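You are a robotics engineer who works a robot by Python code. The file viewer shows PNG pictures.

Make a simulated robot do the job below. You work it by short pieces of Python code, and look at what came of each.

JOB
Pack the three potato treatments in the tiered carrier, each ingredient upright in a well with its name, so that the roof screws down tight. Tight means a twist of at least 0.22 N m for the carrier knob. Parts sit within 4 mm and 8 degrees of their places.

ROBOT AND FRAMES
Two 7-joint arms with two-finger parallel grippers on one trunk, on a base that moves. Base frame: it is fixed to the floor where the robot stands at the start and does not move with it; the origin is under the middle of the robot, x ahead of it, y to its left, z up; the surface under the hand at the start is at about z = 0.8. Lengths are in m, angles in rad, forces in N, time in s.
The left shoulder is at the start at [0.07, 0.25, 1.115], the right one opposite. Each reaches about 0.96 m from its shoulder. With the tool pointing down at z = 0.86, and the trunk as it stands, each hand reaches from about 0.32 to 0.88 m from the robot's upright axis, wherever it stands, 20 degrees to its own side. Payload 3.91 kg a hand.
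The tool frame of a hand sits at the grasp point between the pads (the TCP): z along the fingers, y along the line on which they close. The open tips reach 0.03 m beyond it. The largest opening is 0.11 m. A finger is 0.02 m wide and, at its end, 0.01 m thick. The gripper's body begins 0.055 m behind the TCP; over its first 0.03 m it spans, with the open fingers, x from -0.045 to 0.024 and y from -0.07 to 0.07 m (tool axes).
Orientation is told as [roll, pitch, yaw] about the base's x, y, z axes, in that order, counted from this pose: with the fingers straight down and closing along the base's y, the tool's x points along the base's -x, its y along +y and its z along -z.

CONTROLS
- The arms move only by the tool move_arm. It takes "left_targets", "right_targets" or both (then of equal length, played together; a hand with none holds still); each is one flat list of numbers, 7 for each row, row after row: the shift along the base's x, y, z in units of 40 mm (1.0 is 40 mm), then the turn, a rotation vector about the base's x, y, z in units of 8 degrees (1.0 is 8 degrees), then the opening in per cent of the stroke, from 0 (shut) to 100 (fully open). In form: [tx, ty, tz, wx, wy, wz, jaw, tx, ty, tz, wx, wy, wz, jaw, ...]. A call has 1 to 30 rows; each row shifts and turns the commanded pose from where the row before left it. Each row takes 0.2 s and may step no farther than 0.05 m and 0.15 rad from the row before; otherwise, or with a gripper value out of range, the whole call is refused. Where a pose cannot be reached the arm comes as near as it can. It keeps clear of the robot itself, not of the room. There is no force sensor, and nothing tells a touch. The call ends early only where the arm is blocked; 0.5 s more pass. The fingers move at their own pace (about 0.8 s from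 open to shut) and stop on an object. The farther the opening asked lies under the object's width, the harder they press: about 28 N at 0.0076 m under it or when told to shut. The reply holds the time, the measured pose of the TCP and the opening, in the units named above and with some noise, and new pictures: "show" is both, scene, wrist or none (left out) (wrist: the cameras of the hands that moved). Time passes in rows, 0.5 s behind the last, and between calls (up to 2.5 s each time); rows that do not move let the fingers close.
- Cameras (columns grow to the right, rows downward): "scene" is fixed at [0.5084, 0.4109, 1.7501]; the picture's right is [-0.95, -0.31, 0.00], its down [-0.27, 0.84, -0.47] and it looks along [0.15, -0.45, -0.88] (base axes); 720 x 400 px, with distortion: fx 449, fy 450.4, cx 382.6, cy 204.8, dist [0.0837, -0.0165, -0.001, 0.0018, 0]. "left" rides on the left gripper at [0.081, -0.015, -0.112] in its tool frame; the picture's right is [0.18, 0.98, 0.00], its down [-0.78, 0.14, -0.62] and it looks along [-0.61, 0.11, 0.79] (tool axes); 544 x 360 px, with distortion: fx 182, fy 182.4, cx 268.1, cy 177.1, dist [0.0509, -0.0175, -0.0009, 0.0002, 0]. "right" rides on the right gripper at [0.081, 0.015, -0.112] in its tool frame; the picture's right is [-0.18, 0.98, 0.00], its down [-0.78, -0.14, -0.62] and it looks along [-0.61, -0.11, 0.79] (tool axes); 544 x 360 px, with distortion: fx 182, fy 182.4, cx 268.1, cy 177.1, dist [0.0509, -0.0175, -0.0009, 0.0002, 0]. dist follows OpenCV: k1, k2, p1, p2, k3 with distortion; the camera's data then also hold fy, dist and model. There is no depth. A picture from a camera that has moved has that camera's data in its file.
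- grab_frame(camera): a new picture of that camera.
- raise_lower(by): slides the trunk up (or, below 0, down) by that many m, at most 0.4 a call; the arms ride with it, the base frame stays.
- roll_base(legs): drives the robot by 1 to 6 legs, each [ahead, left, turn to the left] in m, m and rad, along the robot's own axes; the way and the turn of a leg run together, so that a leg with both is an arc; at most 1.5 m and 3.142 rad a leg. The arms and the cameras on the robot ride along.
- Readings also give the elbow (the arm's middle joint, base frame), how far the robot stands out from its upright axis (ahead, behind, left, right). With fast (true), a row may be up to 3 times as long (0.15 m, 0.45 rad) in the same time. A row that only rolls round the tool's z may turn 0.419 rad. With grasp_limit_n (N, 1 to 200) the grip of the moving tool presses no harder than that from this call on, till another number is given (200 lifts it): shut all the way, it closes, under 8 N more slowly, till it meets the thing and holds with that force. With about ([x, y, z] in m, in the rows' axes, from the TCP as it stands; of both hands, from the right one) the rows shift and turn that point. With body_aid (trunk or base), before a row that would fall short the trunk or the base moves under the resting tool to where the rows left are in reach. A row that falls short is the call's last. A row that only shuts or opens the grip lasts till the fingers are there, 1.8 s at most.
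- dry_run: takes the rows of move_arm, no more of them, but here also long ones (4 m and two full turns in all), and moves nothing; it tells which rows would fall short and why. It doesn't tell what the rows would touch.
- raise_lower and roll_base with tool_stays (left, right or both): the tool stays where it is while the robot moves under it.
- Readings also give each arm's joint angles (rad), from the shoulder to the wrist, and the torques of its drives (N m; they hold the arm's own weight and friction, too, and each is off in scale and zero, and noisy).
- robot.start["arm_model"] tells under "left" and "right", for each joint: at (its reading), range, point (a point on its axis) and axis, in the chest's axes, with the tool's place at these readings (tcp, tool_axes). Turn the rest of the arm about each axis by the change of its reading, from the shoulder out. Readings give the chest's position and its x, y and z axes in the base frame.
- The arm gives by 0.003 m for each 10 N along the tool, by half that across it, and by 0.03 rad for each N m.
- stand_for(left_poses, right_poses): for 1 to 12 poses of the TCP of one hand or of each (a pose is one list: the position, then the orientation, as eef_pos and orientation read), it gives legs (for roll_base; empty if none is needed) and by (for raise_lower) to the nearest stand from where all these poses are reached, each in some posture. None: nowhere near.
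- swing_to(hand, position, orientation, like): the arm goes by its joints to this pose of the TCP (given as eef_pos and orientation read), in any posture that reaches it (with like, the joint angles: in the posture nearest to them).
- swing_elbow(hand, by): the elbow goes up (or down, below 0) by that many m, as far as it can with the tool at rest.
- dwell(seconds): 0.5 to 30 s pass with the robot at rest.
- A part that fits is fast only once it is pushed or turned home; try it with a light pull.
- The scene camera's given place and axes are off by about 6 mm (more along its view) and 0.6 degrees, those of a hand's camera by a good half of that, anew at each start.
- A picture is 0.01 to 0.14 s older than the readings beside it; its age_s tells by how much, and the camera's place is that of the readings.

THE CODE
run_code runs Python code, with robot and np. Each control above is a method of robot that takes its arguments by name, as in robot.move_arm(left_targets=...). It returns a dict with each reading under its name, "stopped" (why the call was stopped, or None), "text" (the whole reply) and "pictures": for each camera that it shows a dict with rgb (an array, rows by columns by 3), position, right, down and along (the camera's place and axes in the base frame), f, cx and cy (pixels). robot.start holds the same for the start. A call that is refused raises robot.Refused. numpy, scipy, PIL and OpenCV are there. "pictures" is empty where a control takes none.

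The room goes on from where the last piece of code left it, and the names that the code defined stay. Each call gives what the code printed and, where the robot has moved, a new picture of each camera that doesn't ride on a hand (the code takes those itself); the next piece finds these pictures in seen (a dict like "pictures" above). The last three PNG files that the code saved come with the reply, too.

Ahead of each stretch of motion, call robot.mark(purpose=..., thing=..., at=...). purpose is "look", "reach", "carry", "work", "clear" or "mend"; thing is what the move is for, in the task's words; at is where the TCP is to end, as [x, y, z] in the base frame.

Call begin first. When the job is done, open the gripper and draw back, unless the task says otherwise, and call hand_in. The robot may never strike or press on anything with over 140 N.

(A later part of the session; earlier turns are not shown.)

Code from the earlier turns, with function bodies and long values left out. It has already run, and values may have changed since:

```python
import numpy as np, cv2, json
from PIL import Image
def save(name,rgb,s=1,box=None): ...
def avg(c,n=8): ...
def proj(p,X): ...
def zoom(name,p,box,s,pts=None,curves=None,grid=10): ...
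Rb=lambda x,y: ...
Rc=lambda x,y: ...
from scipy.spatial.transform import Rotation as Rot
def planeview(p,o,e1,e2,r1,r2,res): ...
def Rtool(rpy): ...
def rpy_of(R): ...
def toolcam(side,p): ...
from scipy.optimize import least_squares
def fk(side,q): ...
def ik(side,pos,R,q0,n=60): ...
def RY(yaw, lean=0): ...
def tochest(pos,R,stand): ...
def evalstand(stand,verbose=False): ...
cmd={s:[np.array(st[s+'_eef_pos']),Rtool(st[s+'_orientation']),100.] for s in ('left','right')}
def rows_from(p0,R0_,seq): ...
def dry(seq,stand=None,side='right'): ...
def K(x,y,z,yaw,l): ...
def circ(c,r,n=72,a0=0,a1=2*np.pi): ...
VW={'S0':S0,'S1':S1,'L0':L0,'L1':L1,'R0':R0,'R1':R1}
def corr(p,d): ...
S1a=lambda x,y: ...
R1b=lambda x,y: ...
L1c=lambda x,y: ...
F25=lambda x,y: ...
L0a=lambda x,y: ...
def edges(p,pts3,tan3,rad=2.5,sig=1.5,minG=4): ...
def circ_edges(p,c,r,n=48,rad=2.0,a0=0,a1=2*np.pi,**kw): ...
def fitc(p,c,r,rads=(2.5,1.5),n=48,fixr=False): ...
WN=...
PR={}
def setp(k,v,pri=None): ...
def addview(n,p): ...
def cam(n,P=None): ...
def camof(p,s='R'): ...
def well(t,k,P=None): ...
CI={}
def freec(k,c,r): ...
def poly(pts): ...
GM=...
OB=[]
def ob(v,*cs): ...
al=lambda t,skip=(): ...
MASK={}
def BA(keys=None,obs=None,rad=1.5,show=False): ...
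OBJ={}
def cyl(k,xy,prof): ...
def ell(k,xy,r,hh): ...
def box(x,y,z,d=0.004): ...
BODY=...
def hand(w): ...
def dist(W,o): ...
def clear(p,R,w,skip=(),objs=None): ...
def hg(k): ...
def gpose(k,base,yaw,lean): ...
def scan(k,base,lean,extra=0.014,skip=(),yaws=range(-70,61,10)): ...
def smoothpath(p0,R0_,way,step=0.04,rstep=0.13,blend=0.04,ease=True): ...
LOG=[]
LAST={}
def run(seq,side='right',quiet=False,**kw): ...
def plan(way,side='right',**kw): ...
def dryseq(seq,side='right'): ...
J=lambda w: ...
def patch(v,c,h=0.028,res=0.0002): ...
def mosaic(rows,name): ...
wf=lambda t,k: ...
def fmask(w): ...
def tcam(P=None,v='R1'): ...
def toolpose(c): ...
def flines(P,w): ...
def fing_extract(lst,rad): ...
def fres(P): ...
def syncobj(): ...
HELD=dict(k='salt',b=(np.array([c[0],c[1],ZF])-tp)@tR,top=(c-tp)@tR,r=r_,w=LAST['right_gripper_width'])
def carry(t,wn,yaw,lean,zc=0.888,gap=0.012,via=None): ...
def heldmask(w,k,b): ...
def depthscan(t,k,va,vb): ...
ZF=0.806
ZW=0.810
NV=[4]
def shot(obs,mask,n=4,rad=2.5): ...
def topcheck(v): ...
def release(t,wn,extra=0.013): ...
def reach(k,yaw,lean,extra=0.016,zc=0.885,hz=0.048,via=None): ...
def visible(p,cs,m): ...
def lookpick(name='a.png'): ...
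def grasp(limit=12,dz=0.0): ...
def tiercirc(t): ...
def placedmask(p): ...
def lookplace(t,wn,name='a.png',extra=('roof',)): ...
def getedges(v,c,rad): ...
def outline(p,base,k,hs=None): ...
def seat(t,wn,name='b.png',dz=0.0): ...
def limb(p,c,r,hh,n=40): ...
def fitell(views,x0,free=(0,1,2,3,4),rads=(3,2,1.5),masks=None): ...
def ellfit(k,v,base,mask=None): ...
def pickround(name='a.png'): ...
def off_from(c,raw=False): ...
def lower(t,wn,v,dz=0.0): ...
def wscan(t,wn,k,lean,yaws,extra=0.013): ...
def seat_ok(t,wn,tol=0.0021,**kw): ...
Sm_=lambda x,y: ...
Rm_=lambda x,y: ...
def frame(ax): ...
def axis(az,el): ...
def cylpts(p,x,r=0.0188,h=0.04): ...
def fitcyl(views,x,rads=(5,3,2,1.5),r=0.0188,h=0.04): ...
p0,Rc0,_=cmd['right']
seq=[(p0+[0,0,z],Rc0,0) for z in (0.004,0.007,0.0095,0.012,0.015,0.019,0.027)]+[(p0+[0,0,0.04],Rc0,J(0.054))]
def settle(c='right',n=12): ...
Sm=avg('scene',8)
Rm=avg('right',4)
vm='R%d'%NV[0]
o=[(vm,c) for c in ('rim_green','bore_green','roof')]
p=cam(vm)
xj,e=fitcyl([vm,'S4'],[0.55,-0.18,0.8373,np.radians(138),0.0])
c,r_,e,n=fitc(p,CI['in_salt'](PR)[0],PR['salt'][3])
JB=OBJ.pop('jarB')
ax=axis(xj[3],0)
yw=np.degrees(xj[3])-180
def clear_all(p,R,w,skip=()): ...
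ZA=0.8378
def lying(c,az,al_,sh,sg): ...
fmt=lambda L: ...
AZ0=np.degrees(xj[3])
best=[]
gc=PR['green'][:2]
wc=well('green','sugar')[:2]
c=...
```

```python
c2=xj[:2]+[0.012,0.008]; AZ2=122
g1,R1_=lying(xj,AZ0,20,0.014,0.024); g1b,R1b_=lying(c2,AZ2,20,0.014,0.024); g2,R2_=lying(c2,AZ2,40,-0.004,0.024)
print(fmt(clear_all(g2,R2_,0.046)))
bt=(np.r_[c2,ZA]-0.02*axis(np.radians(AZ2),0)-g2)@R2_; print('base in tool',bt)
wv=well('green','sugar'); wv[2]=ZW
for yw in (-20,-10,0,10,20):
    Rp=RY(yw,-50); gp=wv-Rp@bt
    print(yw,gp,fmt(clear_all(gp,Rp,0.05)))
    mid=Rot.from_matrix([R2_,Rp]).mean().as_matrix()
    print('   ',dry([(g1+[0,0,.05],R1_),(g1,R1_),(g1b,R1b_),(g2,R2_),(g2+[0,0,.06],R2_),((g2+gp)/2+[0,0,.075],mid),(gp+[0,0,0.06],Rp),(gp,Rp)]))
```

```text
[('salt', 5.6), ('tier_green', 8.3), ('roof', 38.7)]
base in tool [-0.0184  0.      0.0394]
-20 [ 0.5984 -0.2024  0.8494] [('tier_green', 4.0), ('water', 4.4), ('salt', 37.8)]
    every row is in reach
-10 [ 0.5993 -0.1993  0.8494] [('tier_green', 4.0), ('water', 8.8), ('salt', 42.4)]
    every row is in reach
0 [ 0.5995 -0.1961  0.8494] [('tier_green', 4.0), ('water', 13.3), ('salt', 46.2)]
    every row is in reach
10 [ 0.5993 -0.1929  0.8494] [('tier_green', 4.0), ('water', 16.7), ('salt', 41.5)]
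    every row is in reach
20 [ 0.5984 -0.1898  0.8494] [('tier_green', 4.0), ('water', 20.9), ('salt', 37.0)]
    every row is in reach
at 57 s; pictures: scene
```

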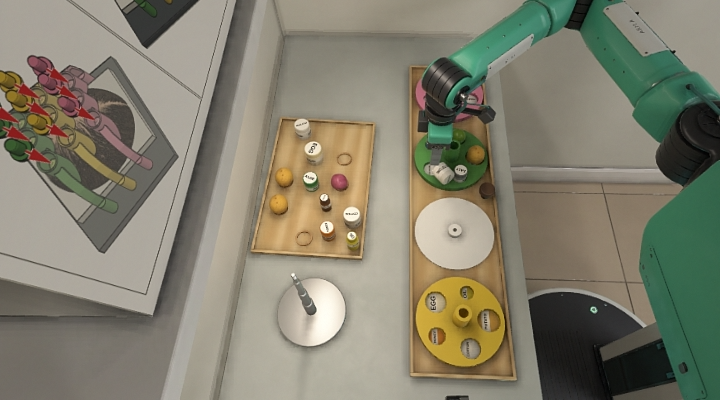

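```python
OFF=np.array([-0.0016,0.0018,0.0006])
seq=plan([(g1+[0,0,0.036]-OFF,R1_,J(0.047))],rstep=0.14)
print(len(seq),min(clear_all(p_,R_,0.054)[0][1] for p_,R_,_ in seq))
robot.mark(purpose='mend',thing='fallen cotton jar',at=[float(v) for v in g1])
run(seq)
def lookjar(x,name='a.png',w=None,scene=True):
    m=fmask(LAST['right_gripper_width']); p=camof(robot.grab_frame(camera='right')['pictures']['right'])
    X=cylpts(p,x)[0]; mm=np.zeros_like(m); cv2.fillConvexPoly(mm,cv2.convexHull(np.round(proj(p,X)).astype(np.int32)),1)
    v,o=shot(['rim_green','green_sugar','roof','roofhole'],m|placedmask(p)|cv2.dilate(mm,np.ones((7,7)))); MASK[v]=m
    vs=[v]
    if scene: sv='S%d'%NV[0]; addview(sv,avg('scene',4)); vs.append(sv)
    p=cam(v); y,e=fitcyl(vs,x,rads=(3,2,1.5)); print(v,PR['v'+v],'off',off_from(p,True),'jar',y[:3],np.degrees(y[3:]),round(e,2))
    zoom(name,p,(140,50,400,235),5,curves=[proj(p,cylpts(p,y)[0])]+[proj(p,circ(*CI[c](PR),36)) for c in tiercirc('green')])
    return v,y
HELD.clear()
v,y=lookjar(xj,scene=False)
```

```text
8 4.4
t 59.4 rows 8 pos [ 0.5539 -0.181   0.8961] err mm [-2.   2.6  0.3] rot mrad [-2. -4.  1.] w 0.047 q [1.333, 1.323, -1.464, 2.288, -2.026, 1.644, -1.196]
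median px 0.383
median px 0.261
R23 [ 0.0002 -0.0009 -0.0003 -0.0012 -0.0001 -0.0005] off [-0.002   0.002  -0.0007] jar [ 0.5515 -0.1795  0.8355] [145.6222   0.5626] 0.34
at 59 s; pictures: scene, a.png
```

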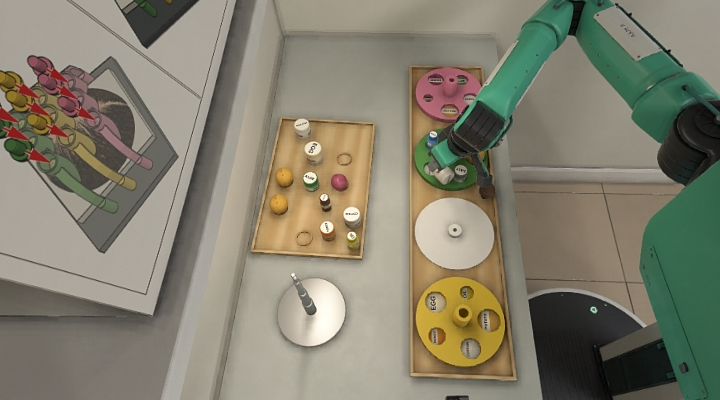

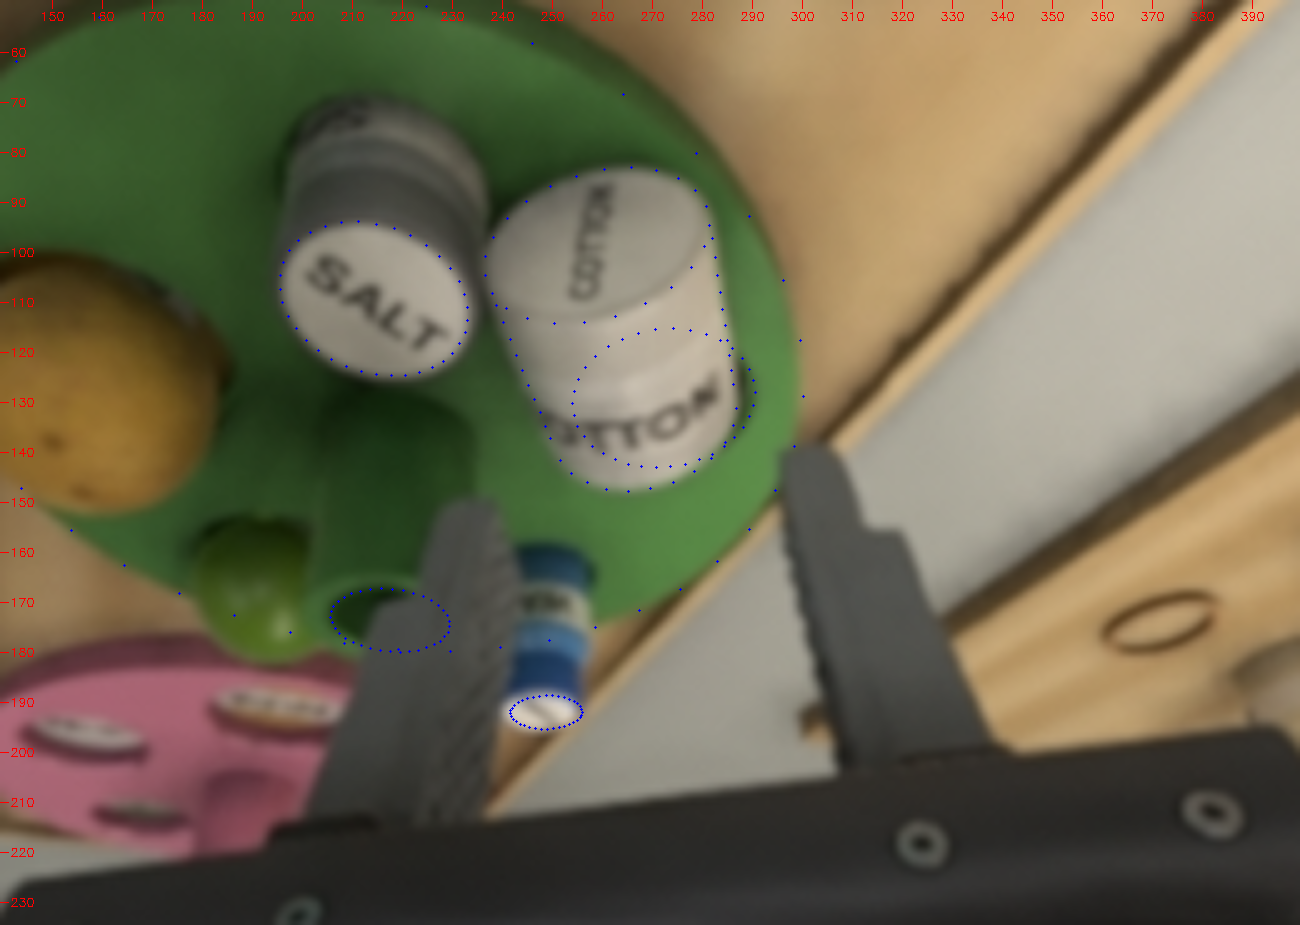

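```python
xj,e=fitcyl([vm,'S4',v],xj,rads=(2,1.5)); print(xj[:3],np.degrees(xj[3:]),e)
AZ0=np.degrees(xj[3]); ZA=0.8375
g1,R1_=lying(xj,AZ0,20,0.0135,0.0235); print(fmt(clear_all(g1,R1_,0.047)))
off=0.6*off_from(cam(v),True)+0.4*OFF
p0=cmd['right'][0]; d=g1-off-p0; j=J(0.047)
run([(p0+d*[1,1,.25],R1_,j),(p0+d*[1,1,.6],R1_,j),(p0+d*[1,1,.88],R1_,j),(p0+d,R1_,j),(p0+d,R1_,0)],grasp_limit_n=18)
assert 0.034<LAST['right_gripper_width']<0.04
c2=np.array([0.562,-0.1705]); AZ2=122
def mid(f,z): 
    g,R=lying(xj[:2]+(c2-xj[:2])*f,AZ0+(AZ2-AZ0)*f,20,0.0135,0.0235); return (g-off+[0,0,z],R,0)
robot.mark(purpose='mend',thing='fallen cotton jar',at=[float(x) for x in mid(1,0)[0]])
run([mid(0.05,0.003),mid(0.3,0.004),mid(0.62,0.004),mid(0.92,0.003),mid(1,0.001),mid(1,0.0)])
v,y=lookjar(np.r_[c2,ZA,np.radians(AZ2),0])
```

```text
[ 0.5498 -0.1782  0.838 ] [145.1777   0.8544] 0.4027257677615128
[('salt', 4.3), ('tier_green', 7.2), ('pot3', 44.3)]
t 61.6 rows 5 pos [ 0.5534 -0.1823  0.8599] err mm [-2.8  1.   0.2] rot mrad [-0.  3. -1.] w 0.0367 q [1.25, 1.318, -1.466, 2.272, -2.094, 1.587, -1.208]
t 63.4 rows 6 pos [ 0.5632 -0.1749  0.861 ] err mm [-3.5  2.2  1.3] rot mrad [-2.  5.  3.] w 0.0367 q [1.243, 1.22, -1.428, 2.18, -2.014, 1.737, -0.836]
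median px 0.171
median px 0.169
R24 [ 0.0001 -0.0003  0.     -0.0004 -0.0004 -0.0004] off [-0.0028  0.0021 -0.    ] jar [ 0.5612 -0.1707  0.8382] [121.1733   0.8295] 0.28
at 63 s; pictures: scene, a.png
```

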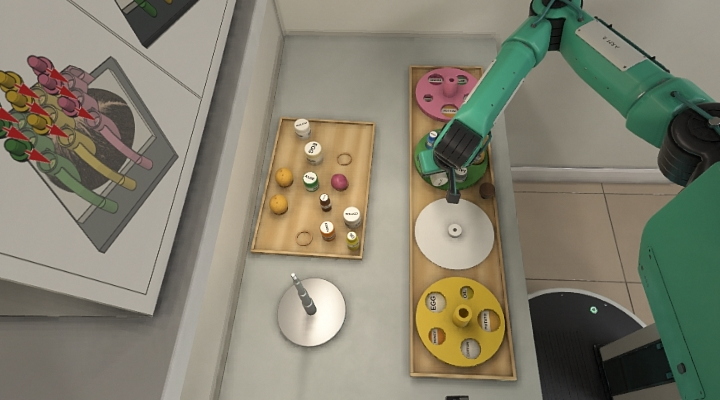

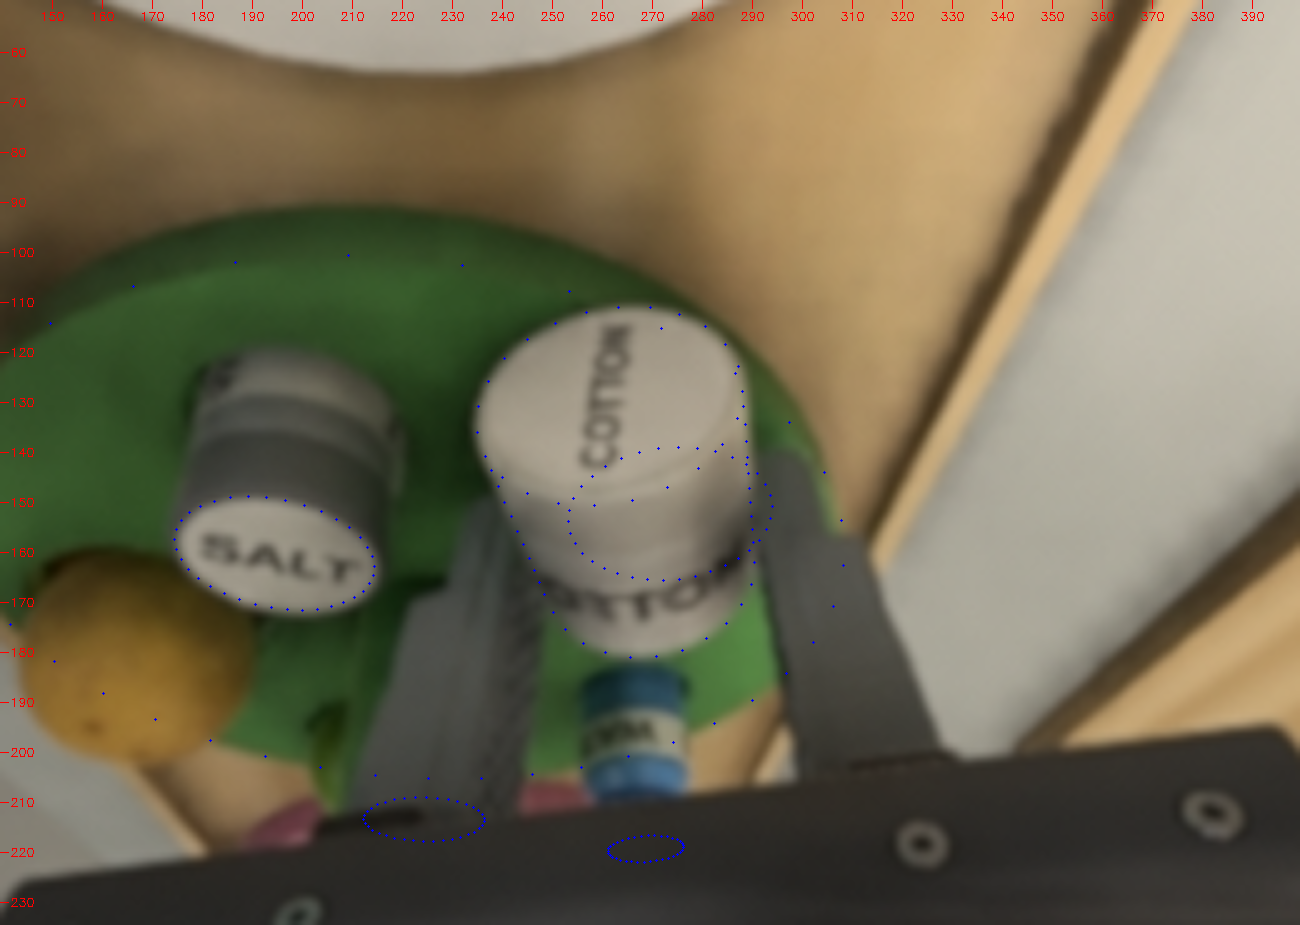

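```python
c2=y[:2].copy(); AZ2=121.8; ZA=0.838
off=np.array([-0.0026,0.0019,0.0002]); j=J(0.0445)
p0,Rc0,_=cmd['right']
seq=[(p0,Rc0,j)]
for f in (0.2,0.5,0.8,1.0):
    g,R=lying(c2,AZ2,20+20*f,0.0135-0.0175*f,0.0235); seq.append((g-off,R,j)); print(fmt(clear_all(g,R,0.0445)))
seq.append((seq[-1][0],seq[-1][1],0))
robot.mark(purpose='mend',thing='fallen cotton jar',at=[float(x) for x in g])
run(seq,grasp_limit_n=22)
v,y=lookjar(np.r_[c2,ZA,np.radians(AZ2),0])
tp,tR=toolpose(cam(v)); print('centre in tool',(y[:3]-tp)@tR,'axis in tool',axis(*y[3:])@tR)
```

```text
[('salt', 5.7), ('tier_green', 9.5), ('pot3', 56.4)]
[('salt', 5.7), ('tier_green', 8.9), ('roof', 52.2)]
[('salt', 5.7), ('tier_green', 8.4), ('roof', 47.1)]
[('salt', 5.7), ('tier_green', 8.1), ('roof', 38.3)]
t 65.8 rows 6 pos [ 0.5525 -0.1532  0.8559] err mm [-1.2  3.2  0.1] rot mrad [ 1. -3.  0.] w 0.0367 q [1.335, 1.035, -1.651, 2.224, -2.232, 2.007, -0.62]
median px 0.234
median px 0.208
R25 [-0.0001 -0.0006  0.0002 -0.0007 -0.0002 -0.0004] off [-0.0014  0.0029  0.0002] jar [ 0.5622 -0.17    0.8387] [121.6608  -2.3138] 0.46
centre in tool [-0.0036 -0.0002  0.0256] axis in tool [ 0.7915  0.0005 -0.6111]
at 66 s; pictures: scene, a.png
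```

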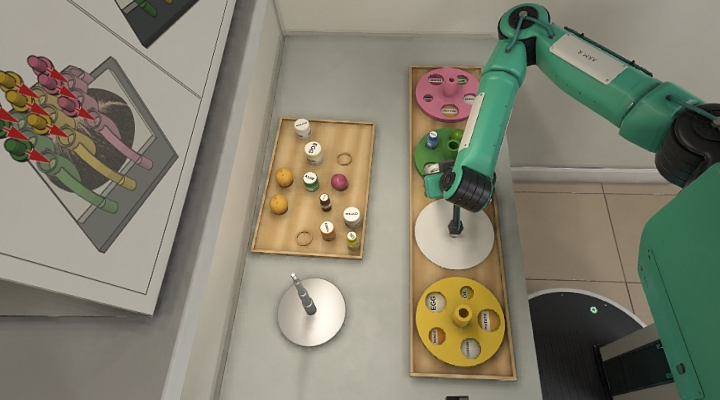

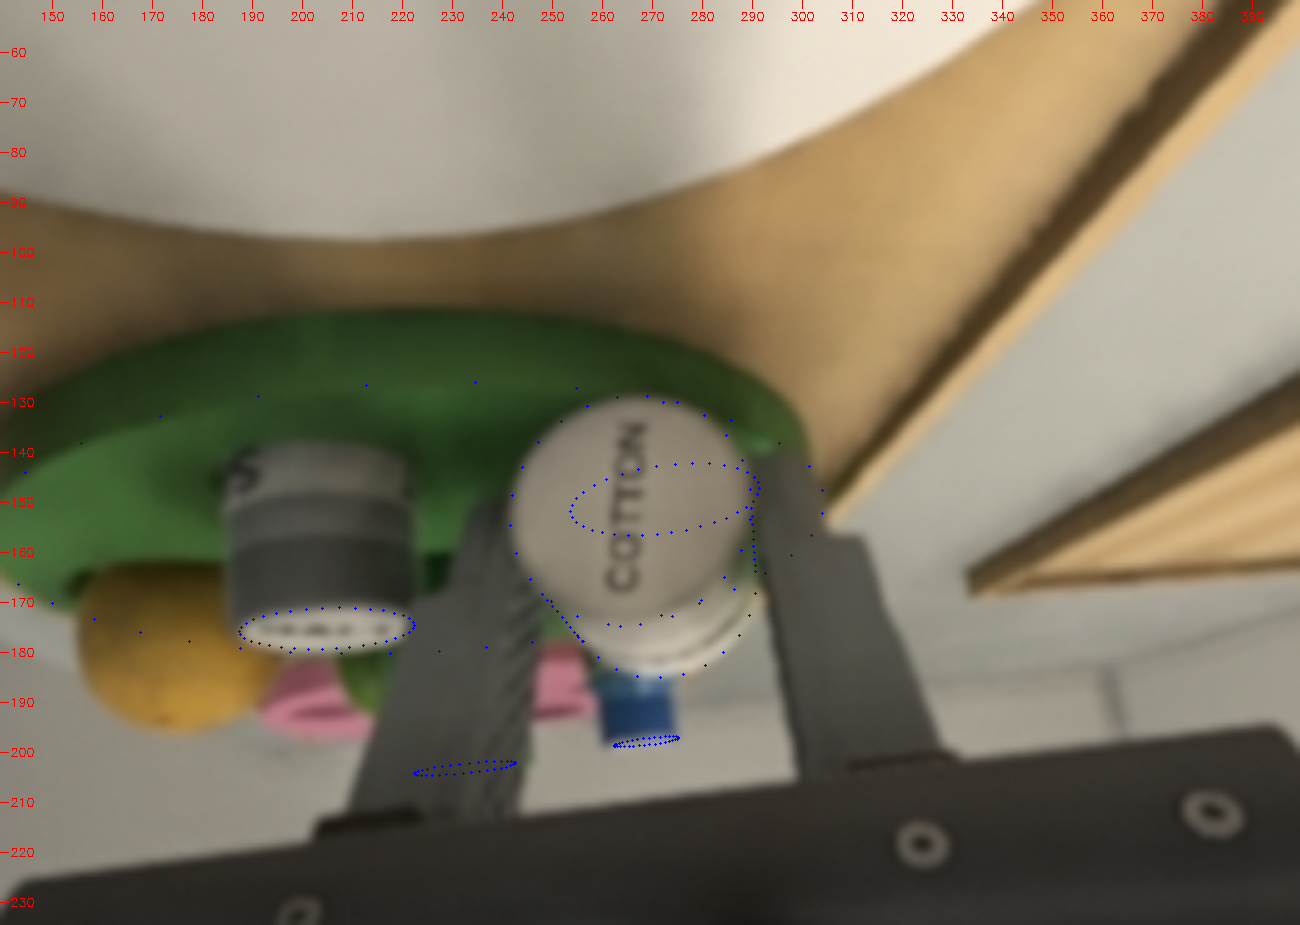

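```python
save('c.png',VW[v]['rgb'],2.5)
upt=np.array([np.cos(np.radians(39.3)),0,-np.sin(np.radians(39.3))])
ct=np.array([-0.0034,0,0.0254]); bt=ct-0.02*upt
OBJ['jarB']=JB; JB['prof']=[(0,.04,.0188)]
HELD.clear(); HELD.update(k='jarB',name='cotton',w=0.0367,b=bt,top=ct+0.02*upt,r=0.0183)
Rp=RY(0,-50.7); print(Rp@upt)
wv=well('green','sugar'); tgt=wv+[0,0,0.012]-Rp@bt-OFF
p0,Rc0,_=cmd['right']
from scipy.spatial.transform import Slerp
sl=Slerp([0,1],Rot.from_matrix([Rc0,Rp]))
C0=p0+Rc0@ct; C1=tgt+Rp@ct
way=[(p0+[0,0,0.03],Rc0,0)]
for f,z in ((0.15,0.893),(0.5,0.90),(0.9,0.893),(1,0.878)):
    R=sl(f).as_matrix(); C=C0+(C1-C0)*f; C[2]=z; way.append((C-R@ct,R,0))
way.append((tgt,Rp,0))
seq=plan(way,step=0.025,rstep=0.13,blend=0.02)
print(len(seq),dryseq(seq),min(clear_all(p_,R_,0.037,('jarB',))[0][1] for p_,R_,_ in seq))
robot.mark(purpose='mend',thing='cotton',at=[float(x) for x in tgt-[0,0,0.02]])
run(seq)
v=lookplace('green','sugar'); tp,tR=toolpose(cam(v))
sv='S%d'%NV[0]; addview(sv,avg('scene',4))
C=tp+tR@ct; MASK[v]=fmask(0.0367)
zoom('b.png',cam(sv),(395,125,475,195),12,curves=[proj(cam(sv),circ(tp+tR@bt,.0188,30)),proj(cam(sv),circ(tp+tR@HELD['top'],.0188,30)),proj(cam(sv),circ(wv,.0203,30))])
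```

```text
[0. 0. 1.]
18 every row is in reach 10.7
t 70.0 rows 18 pos [ 0.5959 -0.1949  0.8677] err mm [-4.3  3.  -1. ] rot mrad [2. 2. 1.] w 0.0367 q [1.452, 1.058, -1.719, 1.435, -0.997, 1.974, -2.361]
median px 0.17
median px 0.119
R26 [-0.0001  0.0005  0.0001  0.0004  0.0005  0.0001] off [-0.0023  0.0021  0.    ] bottom - well [-0.0018  0.0008  0.0105]
top moved in hand (mm, if level) [-0.8  0.1  0. ] fit 0.18 bottom at [ 0.5794 -0.1952  0.8291]
at 70 s; pictures: scene, c.png, a.png, b.png
```

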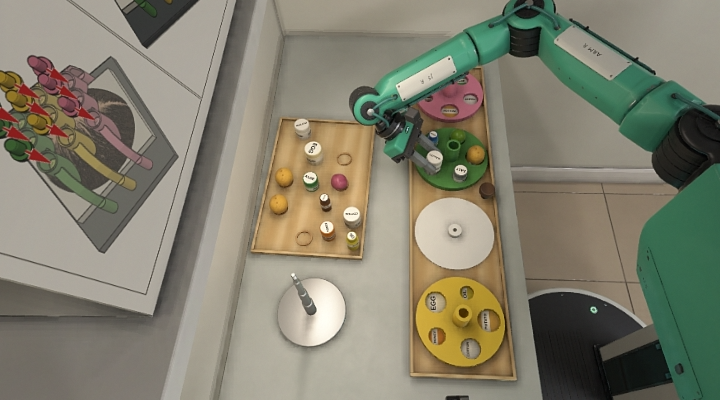

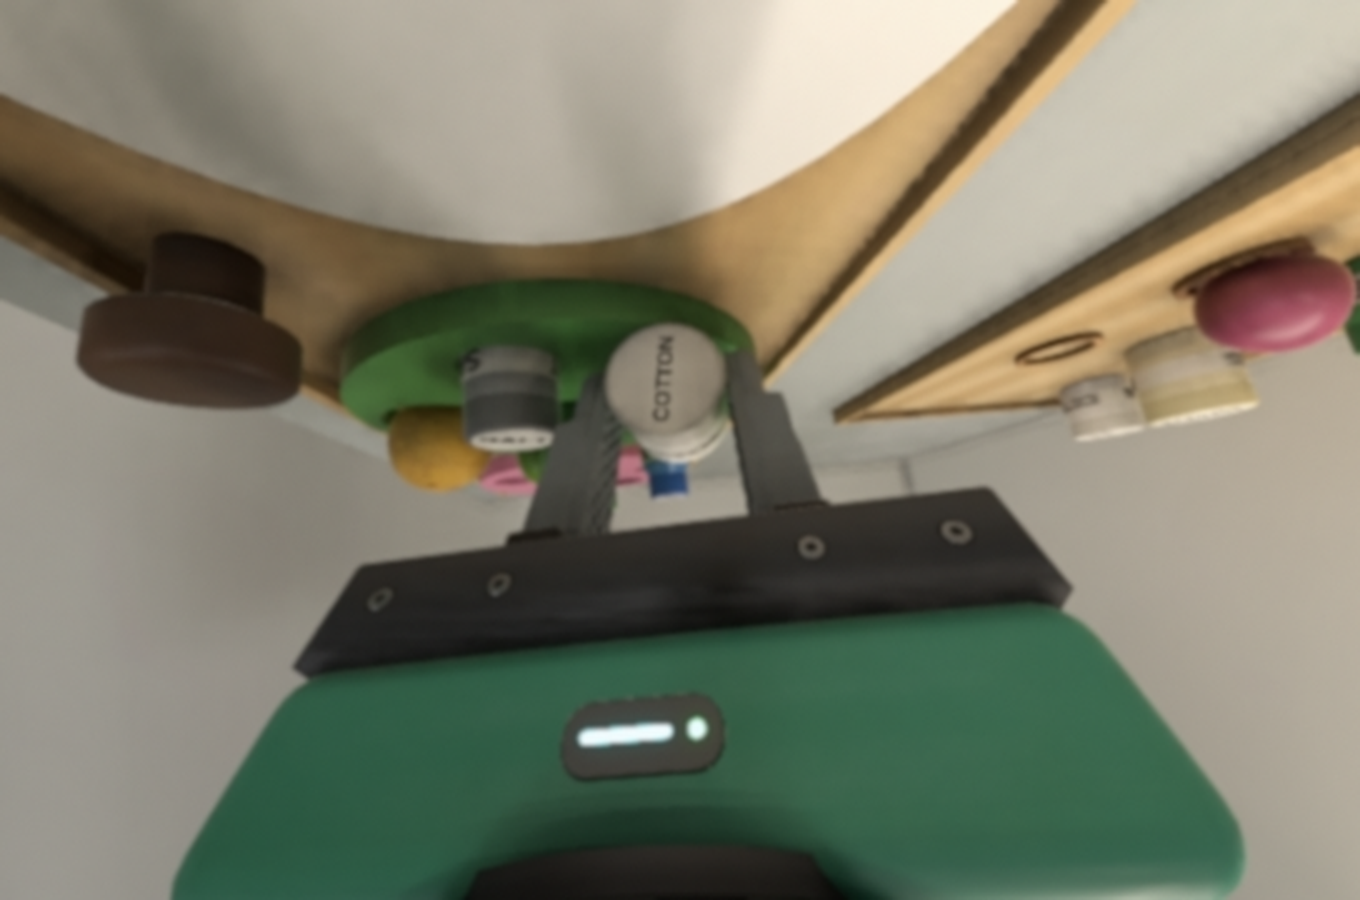

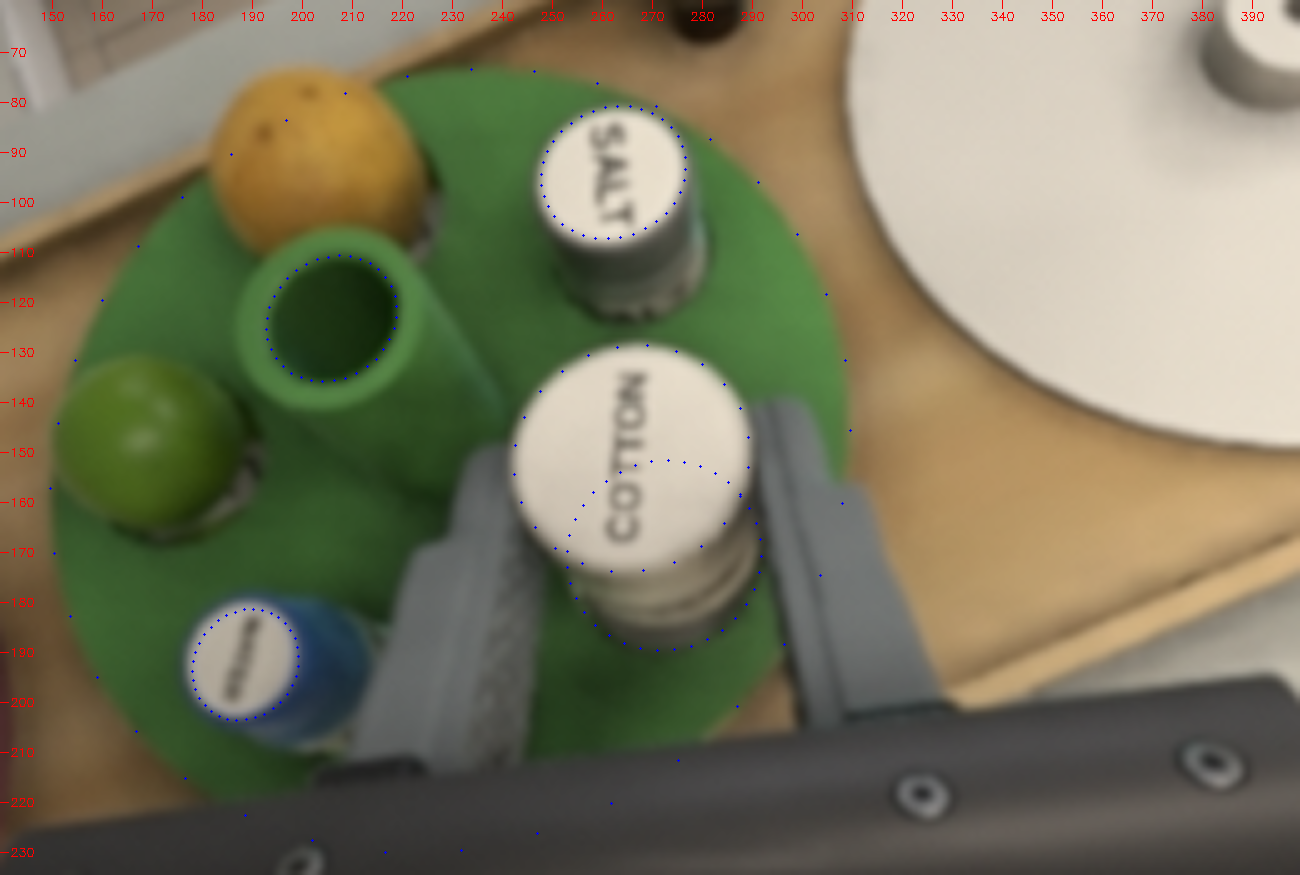

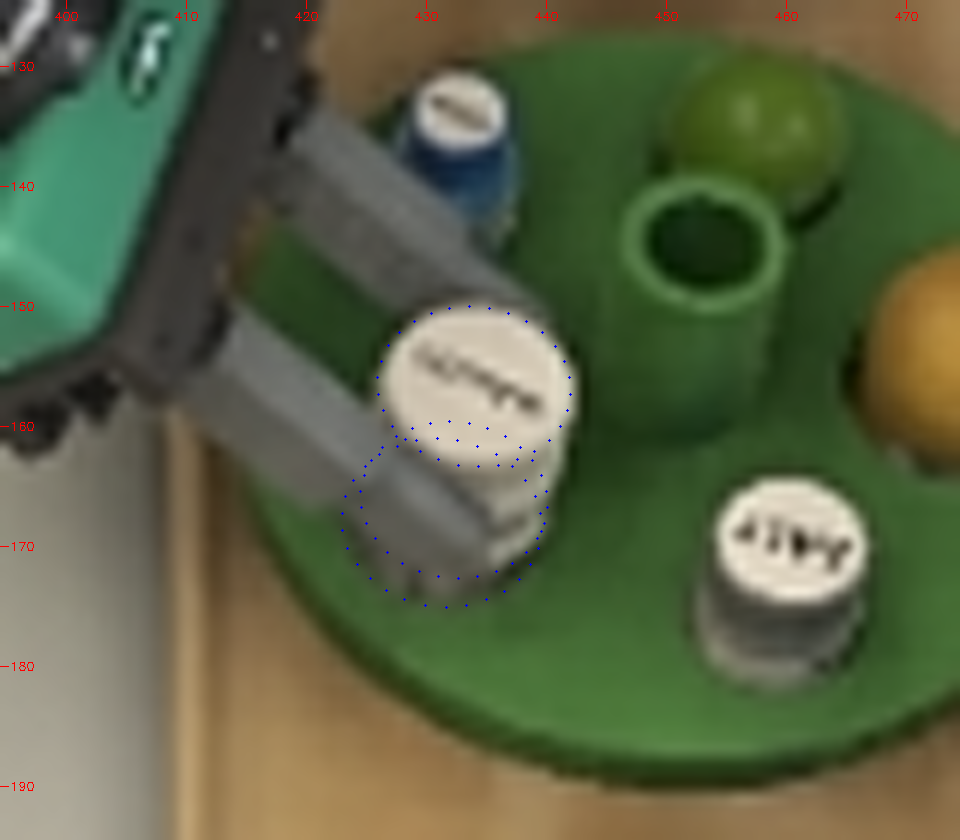

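```python
HELD['b']=HELD['b']+np.array([-0.0006,0,0])@tR; HELD['top']=HELD['top']+np.array([-0.0007,0,0])@tR
OFF_=OFF.copy(); OFF=np.array([-0.0028,0.002,0.0])
v=seat('green','sugar'); OFF=OFF_
tp,tR=toolpose(cam(v)); sv='S%d'%NV[0]; addview(sv,avg('scene',4))
zoom('a.png',cam(sv),(395,125,475,195),12,curves=[proj(cam(sv),circ(tp+tR@HELD['top'],.0188,30)),proj(cam(sv),circ(well('green','sugar'),.0203,30))])
print(LOG[-2][7],LOG[-1][7])
```

```text
shift [ 0.002  -0.0005 -0.0196]
t 71.0 rows 3 pos [ 0.6005 -0.1957  0.8484] err mm [-1.8  2.7 -0.7] rot mrad [2. 2. 1.] w 0.0367 q [1.422, 1.04, -1.723, 1.401, -1.016, 1.955, -2.391]
median px 0.198
median px 0.177
R27 [ 0.      0.0006 -0.     -0.0001 -0.0008 -0.001 ] off [-0.0024  0.0022 -0.    ] bottom - well [ 0.0012  0.0002 -0.0081]
top moved in hand (mm, if level) [-0.  0.  0.] fit 0.17 bottom at [ 0.5824 -0.1958  0.8104]
[19.66, -0.74, 6.53, 0.22, 0.56, 0.45, 0.17] [19.75, 0.02, 5.59, 0.24, 0.44, 0.35, 0.14]
at 71 s; pictures: scene, b.png, a.png
```

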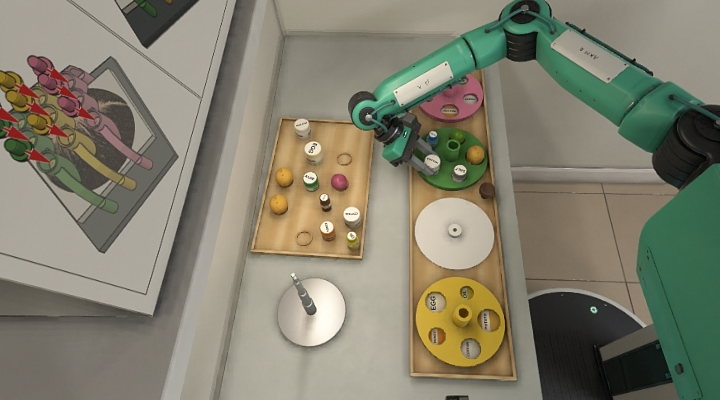

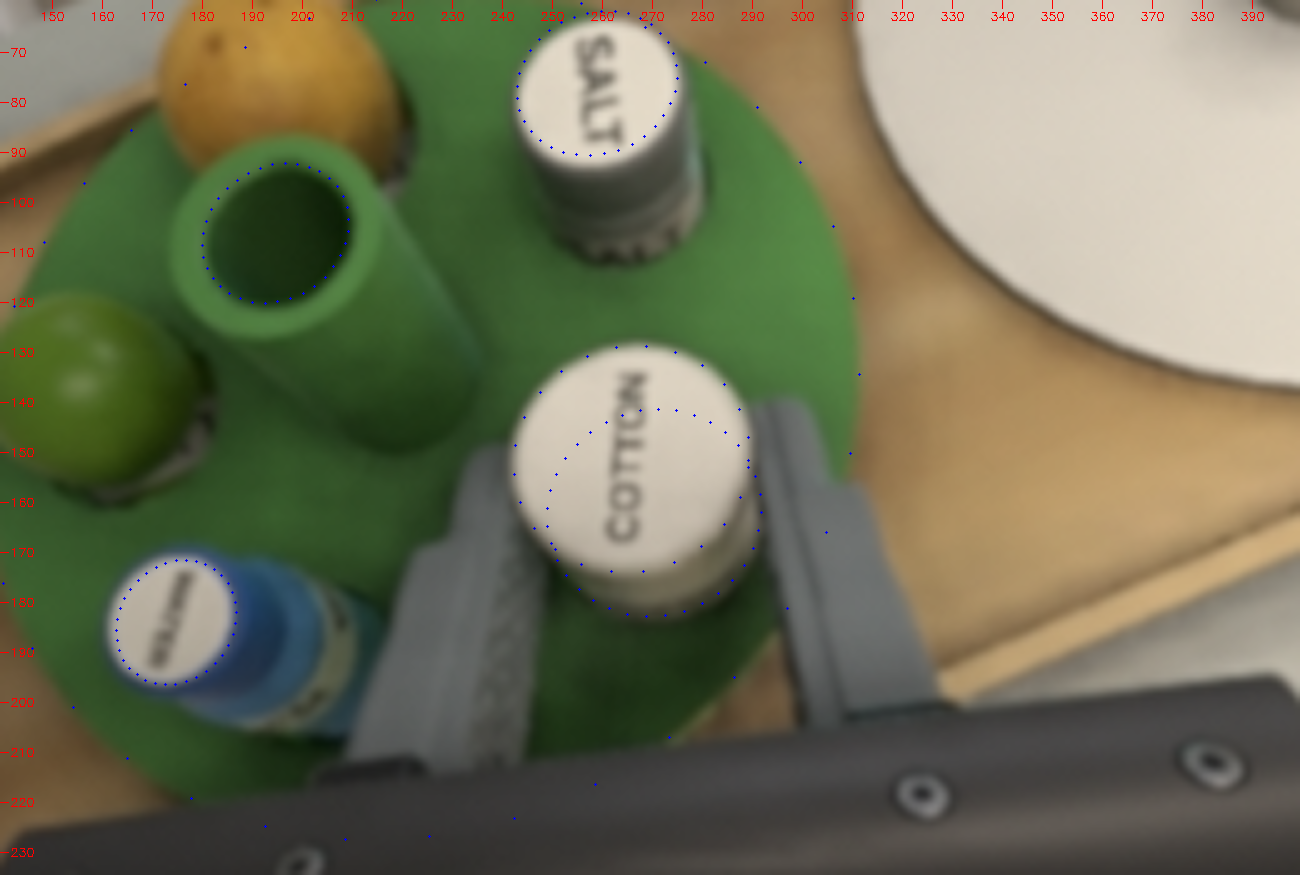

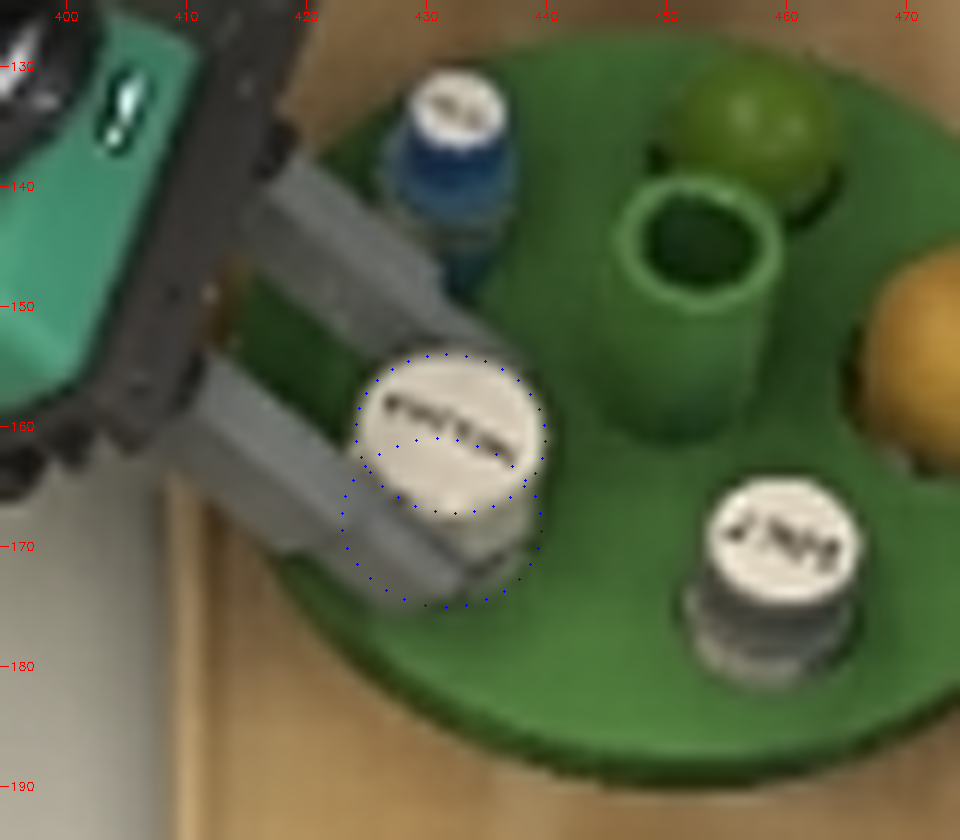

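```python
release('green','sugar',extra=0.012)
PS=dict(xy=[0.7277,0.2175],z=[0.809,0.869,0.930,0.991,1.027],r=[0.0103,0.0078,0.0052,0.003])
setp('post',[0.7277,0.2175]); setp('postr',PS['r'])
def postpts(p,xy,rs,zs,n=12):
    X=[];T=[]
    d=np.array(p['position'][:2])-xy; D=np.linalg.norm(d); d/=D; s=np.array([-d[1],d[0]])
    for i,r in enumerate(rs):
        ca=r/D
        for sg in (-1,1):
            for z in np.linspace(zs[i]+0.012,zs[i+1]-0.008,n): X.append(np.r_[xy+r*(ca*d+sg*np.sqrt(1-ca*ca)*s),z]); T.append([0,0,1.])
    return np.array(X),np.array(T)
def sideview(v,xy,zr=(0.795,1.05),h=0.025,res=0.00025):
    p=cam(v) if isinstance(v,str) else v; d=np.array(p['position'][:2])-xy; d/=np.linalg.norm(d); s=np.array([-d[1],d[0],0])
    im=planeview(p,np.r_[xy,0],s,[0,0,1],(-h,h-1e-9),zr,res)
    for z in np.arange(np.ceil(zr[0]*100)/100,zr[1],0.01):
        r=int((zr[1]-z)/res); cv2.line(im,(0,r),(8,r),(255,0,0),1); cv2.putText(im,'%.2f'%z,(10,r+4),0,0.35,(255,0,0),1)
    cv2.line(im,(int(h/res),0),(int(h/res),im.shape[0]),(0,0,255),1)
    return im
addview('L2',avg('left',6)); ob('L2','rim_yellow','yellow_egg','yellow_honey','roof','plate','oil','honey','cotton','brown','aloe')
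BA(keys=['vL2'],obs=[o for o in OB if o[0]=='L2'],rad=2)
Image.fromarray(np.hstack([sideview(v,PR['post']) for v in ('S0','R0','L0','L1','L2','R2','R10')])).save('a.png')
```

```text
median px 0.205
at 72 s; pictures: scene, a.png
```

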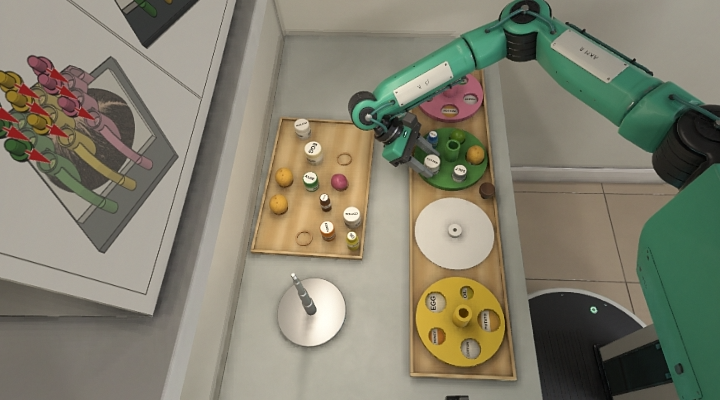

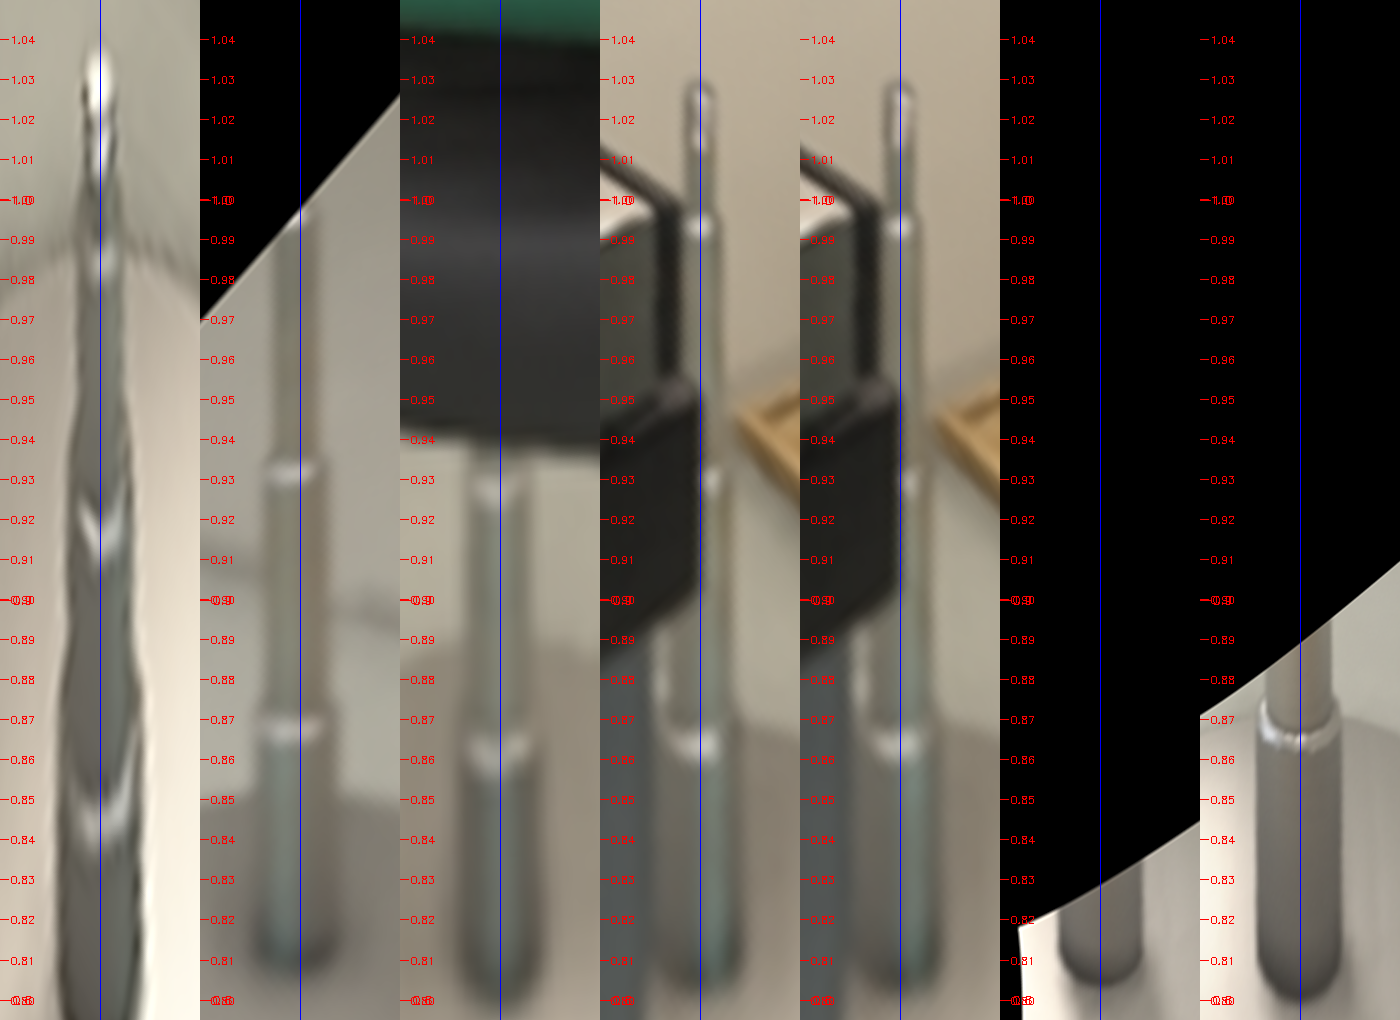

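```python
PZ=[0.809,0.871,0.933,0.995,1.029]; PR['postr'][:]=[0.0105,0.008,0.0055,0.004]
def fitpost(views,secs=None,rad=2.0,freer=True):
    for it in range(2):
        E=[]
        for v in views:
            p=cam(v); X,T=postpts(p,PR['post'],PR['postr'],PZ); e,k=edges(p,X,T,rad if it==0 else 1.3,minG=3)
            m=MASK.get(v,GM.get(v[0]))
            ok=np.ones(len(k),bool) if m is None else m[np.round(e[:,1]).astype(int),np.round(e[:,0]).astype(int)]==0
            if secs and v in secs: ok&=np.isin(k//24,secs[v])
            e=e[ok];k=k[ok]
            if len(k)<4: continue
            t=proj(p,X[k]+1e-4*T[k])-proj(p,X[k]); t/=np.linalg.norm(t,axis=1,keepdims=True); E.append((v,p,k,e,np.c_[-t[:,1],t[:,0]]))
        def parts(x): return [((proj(p,postpts(p,x[:2],x[2:] if freer else PR['postr'],PZ)[0][k])-e)*n).sum(1) for v,p,k,e,n in E]
        s=least_squares(lambda x:np.concatenate(parts(x)),np.r_[PR['post'],PR['postr']],loss='cauchy',f_scale=0.3,x_scale=0.001)
        PR['post'][:]=s.x[:2]
        if freer: PR['postr'][:]=s.x[2:]
    print(PR['post'],PR['postr'],[(e[0],len(r),round(float(np.median(r)),2),round(float(np.median(np.abs(r))),2)) for e,r in zip(E,parts(s.x))])
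fitpost(['S0','R0','L0','L1','L2','R2','R10'],secs={'L1':[3],'L2':[3]})
print(PR['plate'])
OBJ['post']['p'][:]=np.r_[PR['post'],0.806]; OBJ['post']['prof']=[(0,.003,.071),(0,.065,.0107),(0,.127,.0082),(0,.189,.0057),(0,.223,.004)]
# green tier after the nudge
addview('S5',avg('scene',6))
PR['green0']=PR['green'].copy(); print(PR['green'])
c,r_,e,n=fitc(cam('S5'),np.r_[PR['green'][:2],PR['zh']],PR['bore_green'][0],fixr=True); c0,_,_,_=fitc(cam('S0'),np.r_[PR['green'][:2],PR['zh']],PR['bore_green'][0],fixr=True); print(c-c0)
GN=c[:2]-c0[:2]
def hubpose(xy,z,yaw,lean,s): R=RY(yaw,lean); return np.r_[xy,z]-s*R[:,2],R
def clear_nohub(t,p,R,w):
    o=OBJ['tier_'+t]; pf=o['prof']; o['prof']=pf[:1]
    try: return clear_all(p,R,w)
    finally: o['prof']=pf
for k in OBJ:
    if OBJ[k].get('placed'): print(k,OBJ[k]['p'],OBJ[k]['h'])
for lean in (40,45):
  for yaw in range(-20,81,10):
    print(lean,yaw,fmt(clear_nohub('green',*hubpose(PR['green'][:2],0.851,yaw,lean,0.014),0.044)))
for lean in (35,40,45):
    g,R=hubpose(PR['post'],0.854,30,lean,0.014); W=BODY@R.T+g; print(lean,'body-post',dist(W,OBJ['post']))
```

```text
[0.7273 0.218 ] [0.0108 0.0083 0.0059 0.0042] [('S0', 96, 0.05, 0.1), ('R0', 70, 0.2, 0.21), ('L0', 47, -0.1, 0.1), ('L1', 24, -0.15, 0.15), ('L2', 24, -0.1, 0.1), ('R2', 5, -0.4, 0.4), ('R10', 28, -0.11, 0.11)]
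[0.7273 0.2179 0.8089 0.0712]
[ 0.5454 -0.243   3.433 ]
[ 0.0009 -0.0004  0.    ]
water [ 0.6011 -0.2625  0.81  ] 0.054
salt [ 0.5126 -0.1949  0.81  ] 0.04
pot3 [ 0.4888 -0.26    0.81  ] 0.043
lime [ 0.544 -0.302  0.81 ] 0.036000000000000004
jarB [ 0.5811 -0.1961  0.81  ] 0.042
40 -20 [('jarB', 5.6), ('lime', 8.1), ('tier_green', 13.8)]
40 -10 [('jarB', 3.6), ('lime', 8.8), ('salt', 11.8)]
40 0 [('jarB', 4.5), ('salt', 8.2), ('lime', 9.3)]
40 10 [('salt', 7.1), ('jarB', 7.9), ('lime', 10.0)]
40 20 [('salt', 7.6), ('lime', 10.5), ('jarB', 12.9)]
40 30 [('salt', 10.1), ('water', 11.0), ('lime', 11.5)]
40 40 [('water', 9.2), ('salt', 9.9), ('tier_green', 13.8)]
40 50 [('salt', 8.0), ('water', 10.2), ('tier_green', 13.8)]
40 60 [('salt', 5.7), ('pot3', 11.0), ('water', 12.8)]
40 70 [('salt', 6.2), ('pot3', 7.2), ('water', 12.8)]
40 80 [('pot3', 5.1), ('salt', 9.3), ('water', 10.6)]
45 -20 [('jarB', 5.6), ('lime', 8.2), ('pot3', 12.1)]
45 -10 [('jarB', 3.4), ('lime', 8.7), ('salt', 10.6)]
45 0 [('jarB', 4.1), ('salt', 7.0), ('lime', 9.5)]
45 10 [('salt', 5.8), ('jarB', 7.5), ('lime', 10.3)]
45 20 [('salt', 6.4), ('lime', 9.5), ('jarB', 12.5)]
45 30 [('salt', 9.6), ('lime', 10.5), ('water', 10.6)]
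45 40 [('water', 8.9), ('salt', 9.9), ('lime', 13.6)]
45 50 [('salt', 8.0), ('water', 10.2), ('pot3', 13.5)]
45 60 [('salt', 5.6), ('pot3', 9.2), ('water', 12.8)]
45 70 [('pot3', 5.7), ('salt', 5.8), ('water', 12.9)]
45 80 [('pot3', 4.1), ('salt', 8.9), ('water', 9.9)]
35 body-post 0.0056185786604832574
40 body-post 0.01382215927331525
45 body-post 0.02187716446627533
at 72 s; pictures: none, as the robot has not moved
```

```python
PR['green'][:2]+=GN; OBJ['tier_green']['p'][:2]=PR['green'][:2]
OB[:]=OB  # older views keep their own fit; no further global refits use the moved tier
for t in WN: OBJ['tier_'+t]['prof']=[(0,.0125,.09),(0,.061,.016)]
OBJ['jarB']['p'][:2]=[0.5824,-0.1958]
HS=0.014; HZ=0.851
def pathclear(seq,skip=()):
    L=[clear_all(p_,R_,j*0.0011,skip)[0] for p_,R_,j in seq]; return [(k[:6],round(float(d))) for k,d in L]
g,Rg=hubpose(PR['green'][:2],HZ,32,45,HS); p0,Rc0,j0=cmd['right']; j=J(0.046)
sl=Slerp([0,1],Rot.from_matrix([Rc0,Rg])); hov=g+[0,0,0.04]-OFF
way=[(p0+[0.006,0,0.045],Rc0,j0),(np.r_[p0[:2]*0.6+hov[:2]*0.4,0.925],sl(0.4).as_matrix(),j0),(hov+[0,0,0.022],sl(0.93).as_matrix(),j),(hov,Rg,j)]
seq=plan(way,rstep=0.14,blend=0.02); print(len(seq),dryseq(seq),pathclear(seq))
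robot.mark(purpose='reach',thing='green tier',at=[float(x) for x in g])
run(seq)
def hubview(t,name='a.png'):
    m=fmask(LAST['right_gripper_width']); NV[0]+=1; v='R%d'%NV[0]; addview(v,avg('right',4)); MASK[v]=m
    sv='S%d'%NV[0]; addview(sv,avg('scene',6)); p=cam(v); xy=PR[t][:2]
    cv=[proj(p,circ(np.r_[xy,z],r,n)) for z,r,n in ((PR['zh'][0],.016,30),(PR['zt'][0],.016,30),(PR['zt'][0],.09,90),(ZF,.09,90))]
    zoom(name,p,(120,60,420,240),5,curves=cv); return v,sv
v,sv=hubview('green'); print(off_from(cam(v),True))
save('b.png',VW[v]['rgb'],2.5)
```

```text
15 every row is in reach [('jarB', 3), ('jarB', 18), ('water', 20), ('water', 21), ('water', 23), ('tier_g', 24), ('tier_g', 24), ('tier_g', 24), ('tier_g', 24), ('tier_g', 23), ('tier_g', 23), ('tier_g', 24), ('tier_g', 24), ('tier_g', 15), ('tier_g', 7)]
t 77.2 rows 15 pos [ 0.5358 -0.2495  0.8994] err mm [-3.7  1.  -0.9] rot mrad [ 2.  4. -2.] w 0.0462 q [1.419, 1.927, -1.684, 2.403, -2.072, 0.623, -2.653]
[-0.003   0.0018 -0.0005]
at 77 s; pictures: scene, a.png, b.png
```

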